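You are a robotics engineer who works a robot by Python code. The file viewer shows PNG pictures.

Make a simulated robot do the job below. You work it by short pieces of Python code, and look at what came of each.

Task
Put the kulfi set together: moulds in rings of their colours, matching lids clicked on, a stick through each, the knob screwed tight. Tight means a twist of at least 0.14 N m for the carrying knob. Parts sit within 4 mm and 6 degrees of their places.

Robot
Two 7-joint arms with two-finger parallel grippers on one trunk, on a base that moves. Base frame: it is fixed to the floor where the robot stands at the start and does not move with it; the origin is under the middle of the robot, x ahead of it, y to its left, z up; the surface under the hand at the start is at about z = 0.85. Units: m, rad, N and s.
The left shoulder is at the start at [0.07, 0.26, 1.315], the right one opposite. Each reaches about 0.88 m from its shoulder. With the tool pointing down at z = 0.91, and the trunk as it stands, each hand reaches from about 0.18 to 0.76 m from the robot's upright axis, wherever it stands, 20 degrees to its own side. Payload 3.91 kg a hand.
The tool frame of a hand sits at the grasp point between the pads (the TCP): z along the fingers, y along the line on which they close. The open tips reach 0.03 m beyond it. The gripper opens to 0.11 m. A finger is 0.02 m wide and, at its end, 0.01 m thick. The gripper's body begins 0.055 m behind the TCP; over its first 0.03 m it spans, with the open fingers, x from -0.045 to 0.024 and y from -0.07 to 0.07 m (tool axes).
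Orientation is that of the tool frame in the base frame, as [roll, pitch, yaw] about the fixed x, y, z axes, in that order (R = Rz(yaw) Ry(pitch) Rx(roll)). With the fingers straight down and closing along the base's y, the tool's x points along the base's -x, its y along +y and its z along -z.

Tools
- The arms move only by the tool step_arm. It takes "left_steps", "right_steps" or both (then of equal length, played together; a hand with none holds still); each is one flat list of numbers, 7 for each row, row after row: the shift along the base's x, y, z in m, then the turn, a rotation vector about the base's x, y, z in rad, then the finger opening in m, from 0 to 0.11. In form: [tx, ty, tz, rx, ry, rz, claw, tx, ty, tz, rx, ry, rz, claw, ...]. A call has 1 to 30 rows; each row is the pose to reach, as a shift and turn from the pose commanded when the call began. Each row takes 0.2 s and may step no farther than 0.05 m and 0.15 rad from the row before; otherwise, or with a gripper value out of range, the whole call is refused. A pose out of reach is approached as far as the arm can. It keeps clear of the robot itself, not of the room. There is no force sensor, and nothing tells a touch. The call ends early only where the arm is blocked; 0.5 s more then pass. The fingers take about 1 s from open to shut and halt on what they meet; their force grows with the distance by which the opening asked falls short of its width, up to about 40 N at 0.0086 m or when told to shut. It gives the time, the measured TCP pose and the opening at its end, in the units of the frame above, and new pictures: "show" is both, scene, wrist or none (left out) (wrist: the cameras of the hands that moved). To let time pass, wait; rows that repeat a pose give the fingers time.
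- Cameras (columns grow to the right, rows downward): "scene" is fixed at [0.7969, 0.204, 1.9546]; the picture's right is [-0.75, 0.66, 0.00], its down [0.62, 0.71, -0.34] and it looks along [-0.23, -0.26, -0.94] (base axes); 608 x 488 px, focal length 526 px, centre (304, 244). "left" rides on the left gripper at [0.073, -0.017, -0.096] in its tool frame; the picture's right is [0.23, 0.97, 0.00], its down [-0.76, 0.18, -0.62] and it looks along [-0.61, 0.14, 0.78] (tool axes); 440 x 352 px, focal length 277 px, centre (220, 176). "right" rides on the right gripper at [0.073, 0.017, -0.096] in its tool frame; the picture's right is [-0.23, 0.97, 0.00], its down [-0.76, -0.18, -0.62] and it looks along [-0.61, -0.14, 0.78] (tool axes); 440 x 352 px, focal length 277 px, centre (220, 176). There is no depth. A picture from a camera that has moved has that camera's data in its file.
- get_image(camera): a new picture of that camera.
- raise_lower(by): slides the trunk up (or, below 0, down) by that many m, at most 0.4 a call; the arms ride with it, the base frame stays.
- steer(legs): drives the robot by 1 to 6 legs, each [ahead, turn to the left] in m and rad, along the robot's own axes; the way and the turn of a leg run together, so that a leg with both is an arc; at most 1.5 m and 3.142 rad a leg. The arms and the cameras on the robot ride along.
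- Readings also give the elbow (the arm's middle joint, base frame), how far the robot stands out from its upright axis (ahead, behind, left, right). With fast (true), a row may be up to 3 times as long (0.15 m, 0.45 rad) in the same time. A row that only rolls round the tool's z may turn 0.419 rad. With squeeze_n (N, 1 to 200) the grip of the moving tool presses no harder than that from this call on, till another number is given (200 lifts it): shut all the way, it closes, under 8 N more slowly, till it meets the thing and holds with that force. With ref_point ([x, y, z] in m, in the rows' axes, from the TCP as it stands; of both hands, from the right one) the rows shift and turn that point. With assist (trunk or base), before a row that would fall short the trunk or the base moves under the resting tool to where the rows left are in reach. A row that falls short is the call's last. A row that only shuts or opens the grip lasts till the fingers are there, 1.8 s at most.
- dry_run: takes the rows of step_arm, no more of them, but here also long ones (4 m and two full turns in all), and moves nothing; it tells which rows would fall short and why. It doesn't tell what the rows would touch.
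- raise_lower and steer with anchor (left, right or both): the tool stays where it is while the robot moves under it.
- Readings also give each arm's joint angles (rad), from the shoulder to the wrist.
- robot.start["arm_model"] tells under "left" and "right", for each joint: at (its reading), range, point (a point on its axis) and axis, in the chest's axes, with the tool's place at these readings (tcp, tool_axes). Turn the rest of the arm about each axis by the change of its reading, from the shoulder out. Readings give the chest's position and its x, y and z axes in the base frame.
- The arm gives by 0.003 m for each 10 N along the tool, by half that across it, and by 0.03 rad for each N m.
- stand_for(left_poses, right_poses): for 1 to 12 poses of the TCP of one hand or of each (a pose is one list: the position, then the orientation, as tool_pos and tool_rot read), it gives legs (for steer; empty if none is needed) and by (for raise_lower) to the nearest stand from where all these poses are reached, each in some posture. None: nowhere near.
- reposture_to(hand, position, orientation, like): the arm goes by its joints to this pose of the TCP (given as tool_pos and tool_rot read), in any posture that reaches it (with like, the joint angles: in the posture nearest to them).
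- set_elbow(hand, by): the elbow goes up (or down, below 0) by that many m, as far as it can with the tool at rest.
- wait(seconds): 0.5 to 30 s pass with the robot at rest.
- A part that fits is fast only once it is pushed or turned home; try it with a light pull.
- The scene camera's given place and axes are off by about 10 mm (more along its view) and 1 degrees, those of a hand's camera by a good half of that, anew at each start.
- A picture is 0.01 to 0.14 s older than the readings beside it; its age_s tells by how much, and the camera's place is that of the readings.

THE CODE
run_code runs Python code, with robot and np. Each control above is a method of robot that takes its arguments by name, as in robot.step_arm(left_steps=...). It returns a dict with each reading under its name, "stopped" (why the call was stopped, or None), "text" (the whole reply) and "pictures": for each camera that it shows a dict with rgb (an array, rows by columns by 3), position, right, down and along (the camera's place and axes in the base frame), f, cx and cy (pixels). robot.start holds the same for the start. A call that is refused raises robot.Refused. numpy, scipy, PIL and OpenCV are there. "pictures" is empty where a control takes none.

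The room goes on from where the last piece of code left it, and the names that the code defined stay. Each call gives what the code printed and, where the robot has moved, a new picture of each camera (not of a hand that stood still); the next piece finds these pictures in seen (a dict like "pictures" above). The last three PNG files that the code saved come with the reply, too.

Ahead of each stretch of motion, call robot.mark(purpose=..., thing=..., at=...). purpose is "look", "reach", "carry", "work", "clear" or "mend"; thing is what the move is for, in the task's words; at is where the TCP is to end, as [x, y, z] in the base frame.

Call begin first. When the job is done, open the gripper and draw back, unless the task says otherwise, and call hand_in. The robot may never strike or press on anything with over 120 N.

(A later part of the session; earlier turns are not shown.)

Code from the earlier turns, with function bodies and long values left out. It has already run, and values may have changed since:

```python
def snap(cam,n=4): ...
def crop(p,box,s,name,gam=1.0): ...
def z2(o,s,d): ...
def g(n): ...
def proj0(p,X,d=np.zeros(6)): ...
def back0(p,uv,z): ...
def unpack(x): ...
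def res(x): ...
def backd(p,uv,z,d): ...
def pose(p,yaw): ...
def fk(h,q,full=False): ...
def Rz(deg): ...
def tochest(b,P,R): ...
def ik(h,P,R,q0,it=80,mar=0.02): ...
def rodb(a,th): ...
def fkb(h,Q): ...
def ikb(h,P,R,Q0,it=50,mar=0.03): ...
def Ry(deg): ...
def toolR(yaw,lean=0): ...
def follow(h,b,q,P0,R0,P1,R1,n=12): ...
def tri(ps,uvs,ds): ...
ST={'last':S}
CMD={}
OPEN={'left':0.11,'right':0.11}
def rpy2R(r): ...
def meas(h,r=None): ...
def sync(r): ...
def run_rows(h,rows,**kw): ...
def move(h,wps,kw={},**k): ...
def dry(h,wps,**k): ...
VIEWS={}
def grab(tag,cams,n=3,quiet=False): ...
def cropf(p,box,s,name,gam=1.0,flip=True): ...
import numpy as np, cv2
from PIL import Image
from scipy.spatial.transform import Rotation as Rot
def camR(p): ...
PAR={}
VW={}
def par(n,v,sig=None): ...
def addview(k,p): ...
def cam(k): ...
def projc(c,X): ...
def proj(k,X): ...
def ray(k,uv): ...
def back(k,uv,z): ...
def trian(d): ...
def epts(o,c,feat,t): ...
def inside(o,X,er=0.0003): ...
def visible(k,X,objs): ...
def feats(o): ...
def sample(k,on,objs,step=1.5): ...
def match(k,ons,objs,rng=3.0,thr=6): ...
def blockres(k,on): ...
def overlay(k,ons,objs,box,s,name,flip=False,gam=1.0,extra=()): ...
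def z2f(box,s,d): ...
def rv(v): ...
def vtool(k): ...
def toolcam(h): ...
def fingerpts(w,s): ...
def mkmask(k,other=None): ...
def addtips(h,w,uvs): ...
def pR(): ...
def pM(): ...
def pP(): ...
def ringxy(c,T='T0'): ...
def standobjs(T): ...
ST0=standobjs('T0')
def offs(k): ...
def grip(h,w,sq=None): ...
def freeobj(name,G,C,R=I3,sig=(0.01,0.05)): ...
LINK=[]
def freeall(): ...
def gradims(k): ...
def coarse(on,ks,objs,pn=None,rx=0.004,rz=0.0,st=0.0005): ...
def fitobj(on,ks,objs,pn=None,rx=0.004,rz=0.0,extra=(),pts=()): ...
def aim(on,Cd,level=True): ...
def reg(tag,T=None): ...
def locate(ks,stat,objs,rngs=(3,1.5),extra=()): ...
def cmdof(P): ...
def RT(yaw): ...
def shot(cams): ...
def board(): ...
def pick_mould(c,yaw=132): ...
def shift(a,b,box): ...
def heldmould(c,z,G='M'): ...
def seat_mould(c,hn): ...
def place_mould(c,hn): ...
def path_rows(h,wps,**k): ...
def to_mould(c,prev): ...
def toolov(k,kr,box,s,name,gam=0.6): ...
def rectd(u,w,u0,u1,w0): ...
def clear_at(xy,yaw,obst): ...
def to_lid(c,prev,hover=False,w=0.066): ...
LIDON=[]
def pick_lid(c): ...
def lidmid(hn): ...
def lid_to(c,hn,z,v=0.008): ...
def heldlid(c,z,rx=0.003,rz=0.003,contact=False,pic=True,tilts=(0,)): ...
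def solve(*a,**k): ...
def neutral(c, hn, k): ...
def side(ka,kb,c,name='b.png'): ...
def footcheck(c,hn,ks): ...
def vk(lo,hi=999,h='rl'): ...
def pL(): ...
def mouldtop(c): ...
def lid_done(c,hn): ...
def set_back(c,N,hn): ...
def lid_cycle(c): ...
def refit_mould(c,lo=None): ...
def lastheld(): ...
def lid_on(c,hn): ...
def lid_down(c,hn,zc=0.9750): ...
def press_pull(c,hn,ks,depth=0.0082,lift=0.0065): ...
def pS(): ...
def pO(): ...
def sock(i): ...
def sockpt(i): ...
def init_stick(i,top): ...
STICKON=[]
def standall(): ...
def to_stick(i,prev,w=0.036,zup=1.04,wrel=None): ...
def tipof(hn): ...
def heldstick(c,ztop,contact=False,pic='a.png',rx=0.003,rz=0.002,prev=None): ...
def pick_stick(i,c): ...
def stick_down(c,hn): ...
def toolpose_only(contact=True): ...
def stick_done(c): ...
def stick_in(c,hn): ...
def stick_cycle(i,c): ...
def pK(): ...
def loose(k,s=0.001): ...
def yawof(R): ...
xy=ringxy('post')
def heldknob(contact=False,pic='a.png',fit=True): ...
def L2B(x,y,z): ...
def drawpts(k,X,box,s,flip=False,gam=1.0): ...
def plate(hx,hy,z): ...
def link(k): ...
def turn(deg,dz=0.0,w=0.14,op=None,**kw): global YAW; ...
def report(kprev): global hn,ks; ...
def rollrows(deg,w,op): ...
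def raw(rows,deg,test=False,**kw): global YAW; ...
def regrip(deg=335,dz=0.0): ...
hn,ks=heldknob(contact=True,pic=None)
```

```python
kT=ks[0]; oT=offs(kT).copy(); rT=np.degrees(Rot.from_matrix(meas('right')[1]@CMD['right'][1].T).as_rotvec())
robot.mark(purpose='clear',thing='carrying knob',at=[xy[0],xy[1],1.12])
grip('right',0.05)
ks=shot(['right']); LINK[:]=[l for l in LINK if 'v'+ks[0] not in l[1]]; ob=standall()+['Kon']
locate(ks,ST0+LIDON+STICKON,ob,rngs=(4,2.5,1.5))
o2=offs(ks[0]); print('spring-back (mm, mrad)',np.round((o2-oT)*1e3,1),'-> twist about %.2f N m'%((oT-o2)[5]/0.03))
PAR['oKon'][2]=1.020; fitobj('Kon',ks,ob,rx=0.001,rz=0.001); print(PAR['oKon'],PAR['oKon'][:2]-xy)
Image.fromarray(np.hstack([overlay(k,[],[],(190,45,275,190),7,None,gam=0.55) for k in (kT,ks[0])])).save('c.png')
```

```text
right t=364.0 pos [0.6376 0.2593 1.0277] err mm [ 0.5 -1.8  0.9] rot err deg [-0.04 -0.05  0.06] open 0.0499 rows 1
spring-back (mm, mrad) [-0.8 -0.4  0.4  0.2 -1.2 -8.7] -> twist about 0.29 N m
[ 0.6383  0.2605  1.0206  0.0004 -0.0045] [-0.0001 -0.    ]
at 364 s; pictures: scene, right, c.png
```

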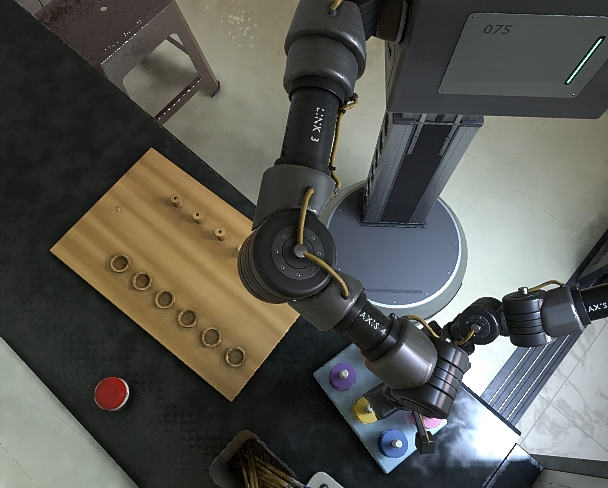

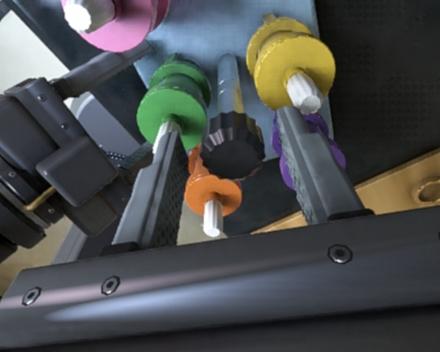

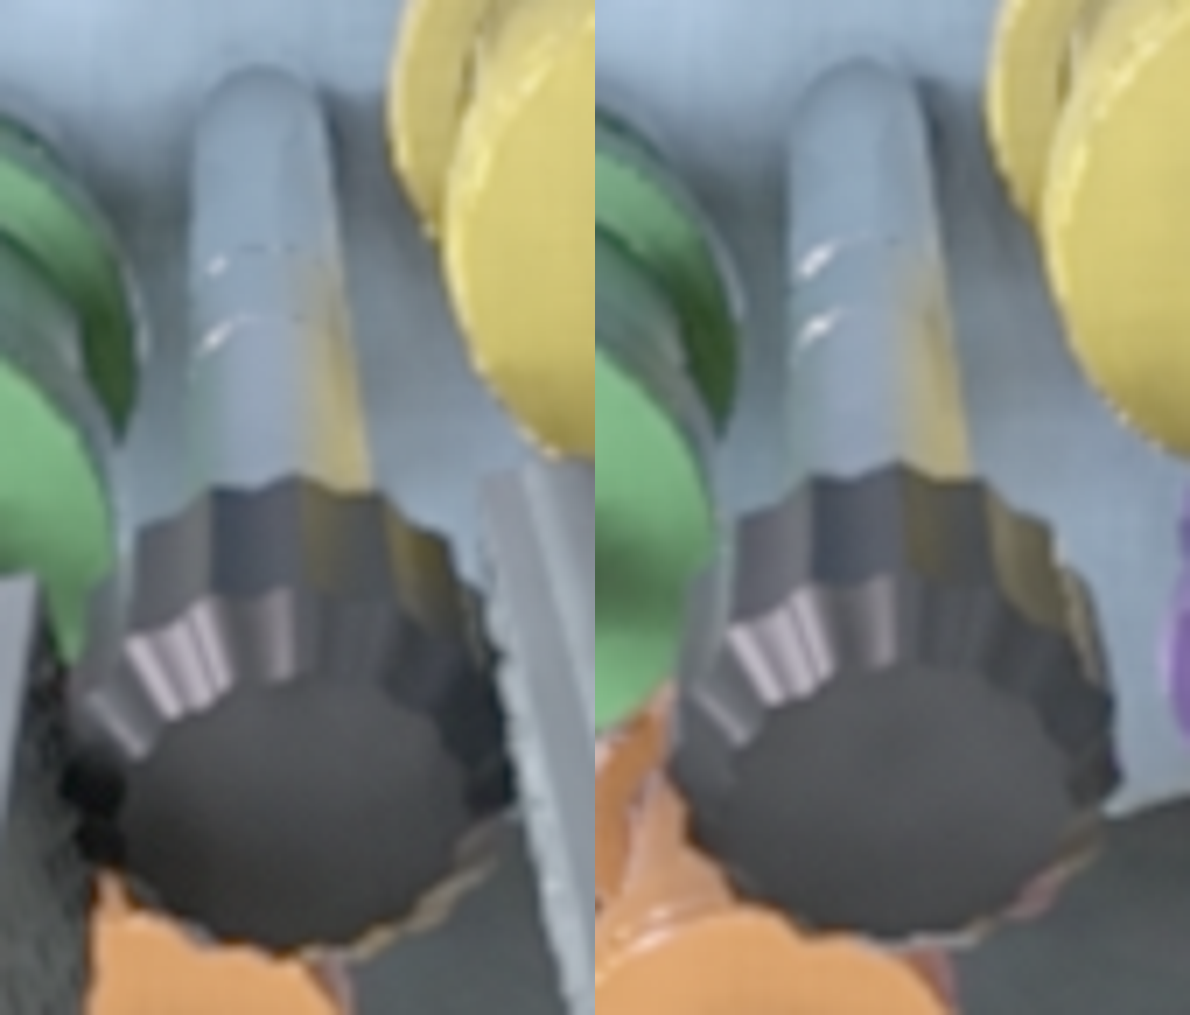

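```python
pr=CMD['right'][0].copy(); pl=CMD['left'][0].copy()
endR=np.array([0.56,0.03,1.15]); endL=np.array([0.42,0.31,1.06])
rr=path_rows('right',[(pr+[0,0,0.045],None,None,0.02),(pr+[0,0,0.075],None,None),(endR,None,0.08)],blend=0.02,vmax=0.04)
rl=path_rows('left',[(pl+[-0.001,0,0.014],None,None,0.008),(pl+[-0.03,0.002,0.05],None,None,0.025),(endL,toolR(-22,37),0.11)],blend=0.01,vmax=0.04)
n=max(len(rr),len(rl)); pad=lambda a:np.vstack([a]+[a[-1:]]*(n-len(a))); rr,rl=pad(rr),pad(rl)
kw=dict(right_steps=[float(x) for x in rr.ravel()],left_steps=[float(x) for x in rl.ravel()])
t=robot.dry_run(**kw)['text']; print(n,t)
assert 'short' not in t
robot.mark(purpose='clear',thing='kulfi set',at=endR.tolist())
r=robot.step_arm(**kw); ST['last']=r; print(r['text'])
for h,a in (('right',rr),('left',rl)):
    CMD[h]=(CMD[h][0]+a[-1,:3],rv(a[-1,3:6])@CMD[h][1]); OPEN[h]=float(a[-1,6])
ks=shot(['left','scene']); print(ks)
kl=[k for k in ks if k[-1]=='l'][0]; ksn=[k for k in ks if k[-1]=='s'][0]
cropf(VW[kl],(110,0,370,220),4.5,'a.png'); crop(VW[ksn],(290,310,470,488),5.5,'b.png')
```

```text
11 every row is in reach
time: 367.5
left_tool_pos: [0.4189, 0.3129, 1.0596]
left_tool_rot: [3.142, 0.647, 2.755]
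left_opening: 0.1098
left_joint angles: [1.471, 0.531, -1.969, 2.066, -0.532, -0.396, 1.62]
left_elbow: [0.1135, 0.5291, 1.3587]
right_tool_pos: [0.5601, 0.029, 1.1536]
right_tool_rot: [-3.132, 0.03, 1.38]
right_opening: 0.0798
right_joint angles: [2.238, 0.377, -2.557, 2.51, -0.679, -0.058, -0.353]
right_elbow: [0.6828, -0.0494, 1.6025]
left joints allow a turn about the tool's z of: [4.712, -1.396]
right joints allow a turn about the tool's z of: [0.0, 0.0]
trunk travel left (down, up): [-0.912, 0.028]
robot x, y, heading: [0.1509, -0.0627, 0.831]
stands out: [0.526, 0.284, 0.5, 0.46]
chest position: [0.1524, -0.0596, 1.4019]
chest axes: [[0.6748, 0.738, 0.0], [-0.738, 0.6748, 0.0003], [0.0002, -0.0002, 1.0]]
['142l', '142s']
at 368 s; pictures: scene, right, left, a.png, b.png
```

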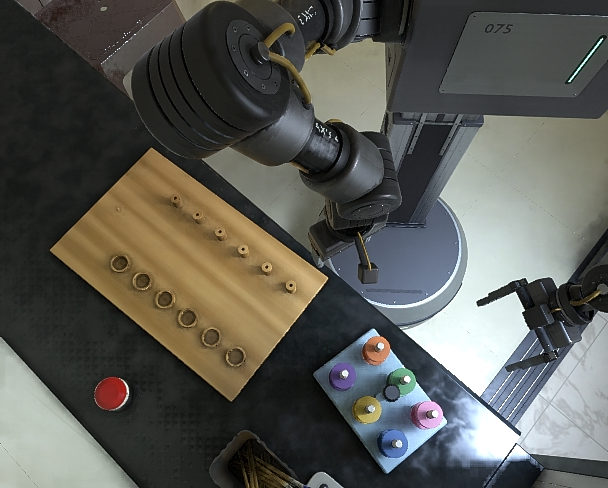

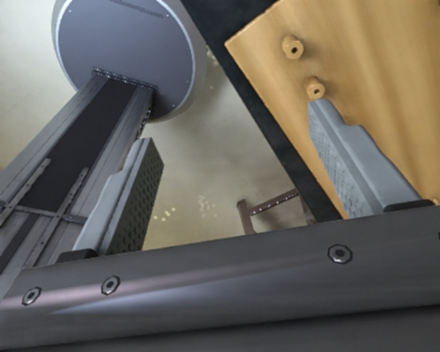

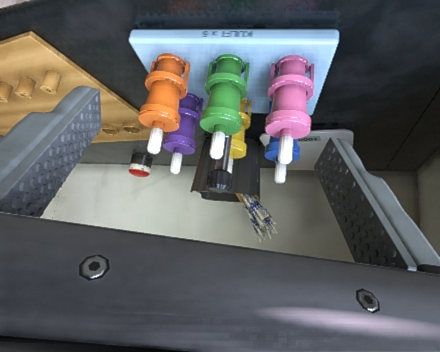

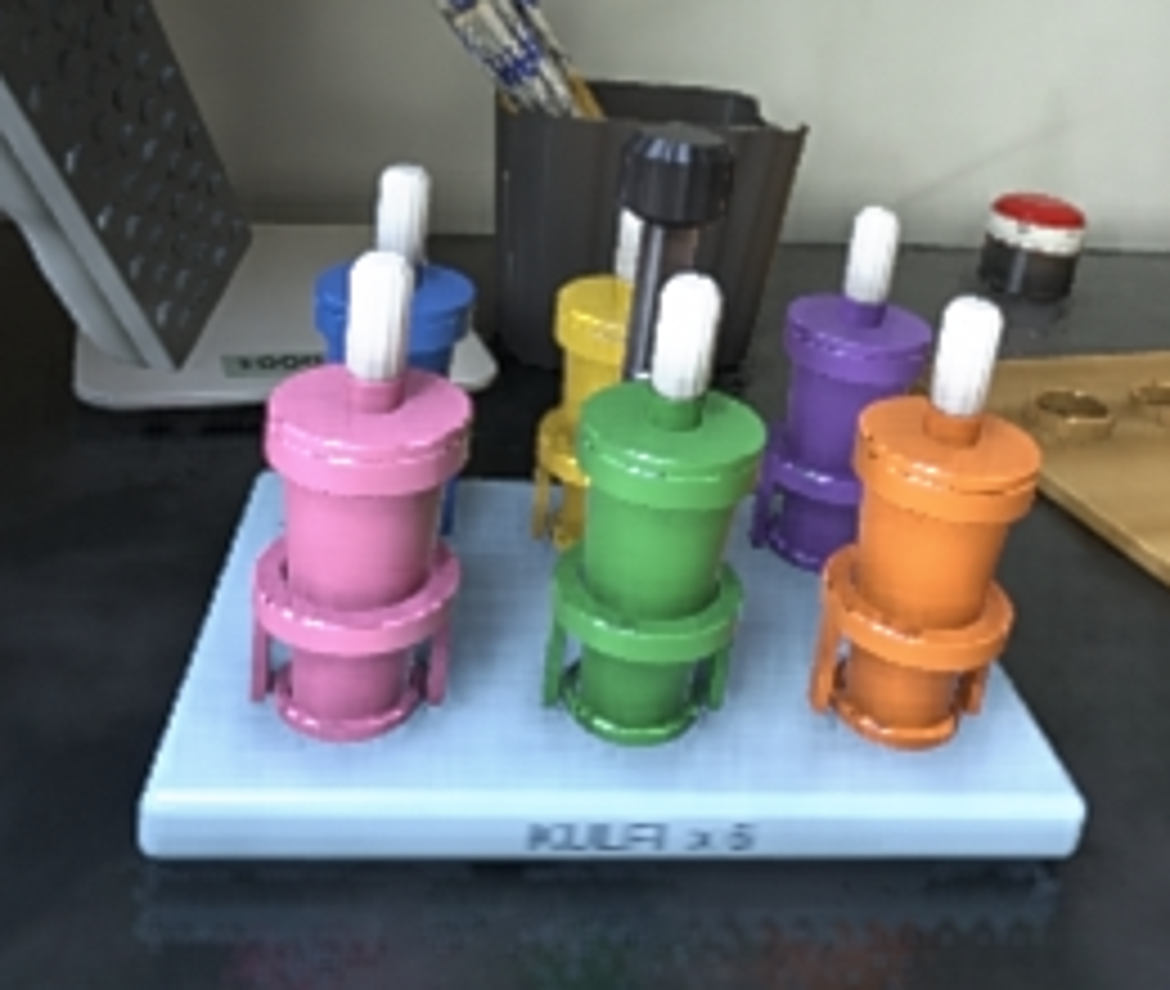

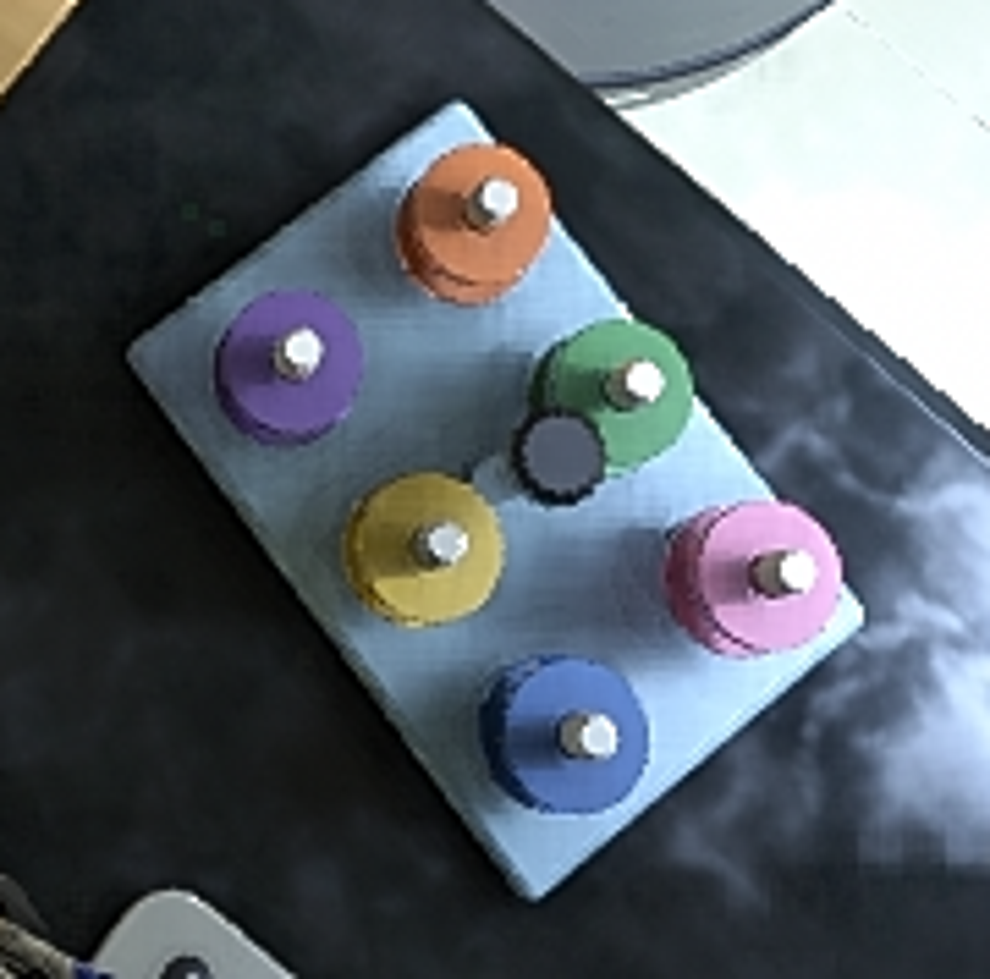

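```python
MASKS=None
mkmask(kl); ob=standall()+['Kon']
locate([kl],ST0+LIDON,ob,rngs=(8,5,3,1.5))
for on in LIDON+STICKON+['Kon']:
    p0=PAR['o'+on].copy(); c=on[-1]; ctr=xy if on=='Kon' else ringxy(c)
    par('o'+on,p0.copy(),[0.001,0.003,0.003,0.05,0.01])
    try:
        fitobj(on,[kl],ob,rx=0); v=PAR['o'+on]
        print(on,'off axis mm',np.round((v[:2]-ctr)*1e3,1),'top z %.4f'%v[2],'tilt deg',np.round(np.degrees(v[3:]),1))
    except Exception as e: print(on,'no fit',e)
overlay(kl,LIDON+STICKON+['Kon'],ob,(110,0,370,220),4.5,'a.png',flip=True)
A=np.clip(robot.start['pictures']['scene']['rgb'],0,255).astype(np.uint8); B=np.clip(VW[ksn]['rgb'],0,255).astype(np.uint8)
Image.fromarray(np.hstack([A,B])).resize((1824,732),Image.BICUBIC).save('b.png')
VIEWS['startS']={'rgb':A.astype(np.float32)}
for nm,bx in (('red jar',(85,368,140,420)),('utensil box',(205,425,300,488)),('scale',(300,465,350,488)),('tray corner',(365,455,410,480)),('board corner',(45,228,85,275))):
    try: print(nm,shift('startS',ksn,bx))
    except Exception as e: print(nm,'no match')
```

```text
Qo off axis mm [ 0.3 -0.3] top z 0.9646 tilt deg [0.4 0.1]
Qv off axis mm [ 0.7 -0.6] top z 0.9642 tilt deg [0.2 0. ]
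Qy off axis mm [0.9 0.2] top z 0.9645 tilt deg [0.3 0.2]
Qb off axis mm [-0.1 -0.8] top z 0.9643 tilt deg [ 0.1 -0.1]
Qg off axis mm [ 0.4 -0.7] top z 0.9643 tilt deg [0.3 0.1]
Qp off axis mm [-1.1 -0.6] top z 0.9648 tilt deg [0.9 0.1]
Up off axis mm [-0.3 -0.4] top z 0.9928 tilt deg [-0.1  0. ]
Ub off axis mm [ 0.1 -0.6] top z 0.9928 tilt deg [-0.4  0. ]
Uy off axis mm [0.9 0.2] top z 0.9928 tilt deg [ 0. -0.]
Ug off axis mm [ 0.6 -0.4] top z 0.9932 tilt deg [ 0.2 -0. ]
Uo off axis mm [ 0.7 -0.2] top z 0.9932 tilt deg [-0.1 -0. ]
Uv off axis mm [ 0.8 -0.5] top z 0.9929 tilt deg [-0.1  0. ]
Kon off axis mm [-0.2 -0.2] top z 1.0209 tilt deg [-0.1 -0.3]
red jar (array([ 0.02, -0.02], dtype=float32), 0.998)
utensil box (array([-0.02,  0.  ], dtype=float32), 0.989)
scale (array([ 0.01, -0.02], dtype=float32), 0.998)
tray corner (array([-0.07,  0.1 ], dtype=float32), 0.983)
board corner (array([ 0.26, -0.01], dtype=float32), 0.842)
at 368 s; pictures: a.png, b.png
```

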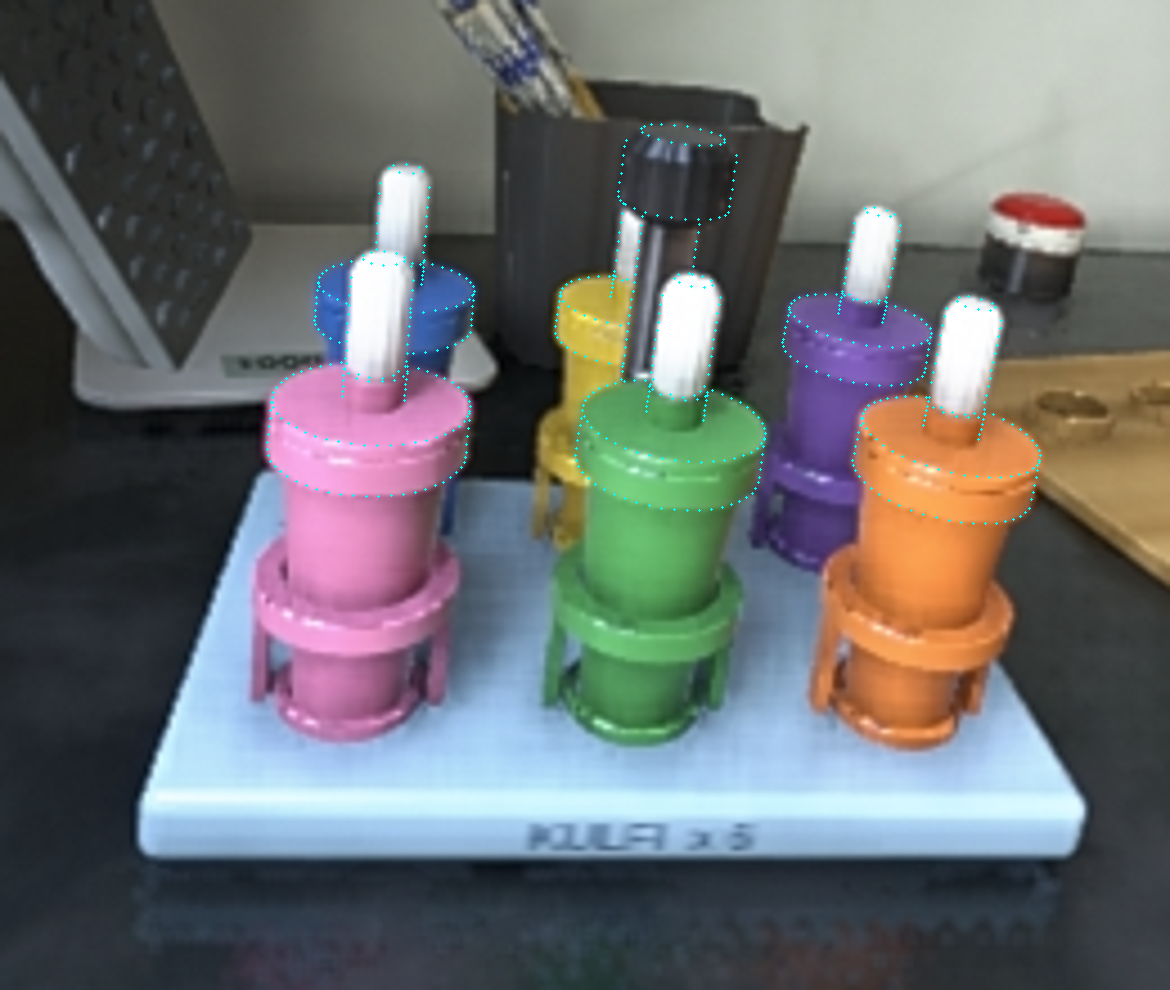

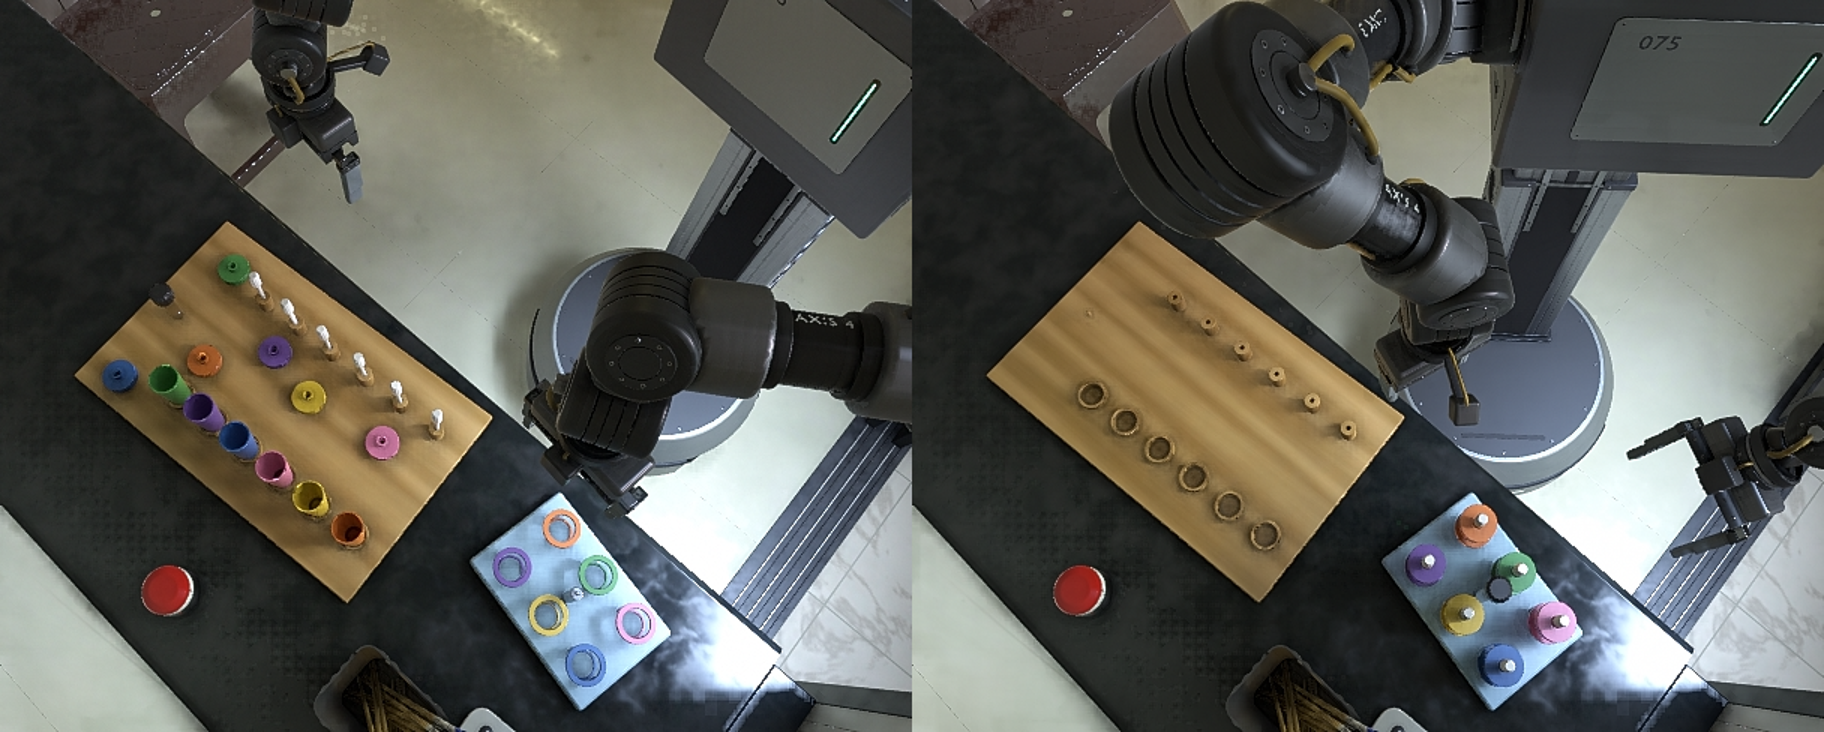

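Request:
hand_in()

```text
Handed in.
```

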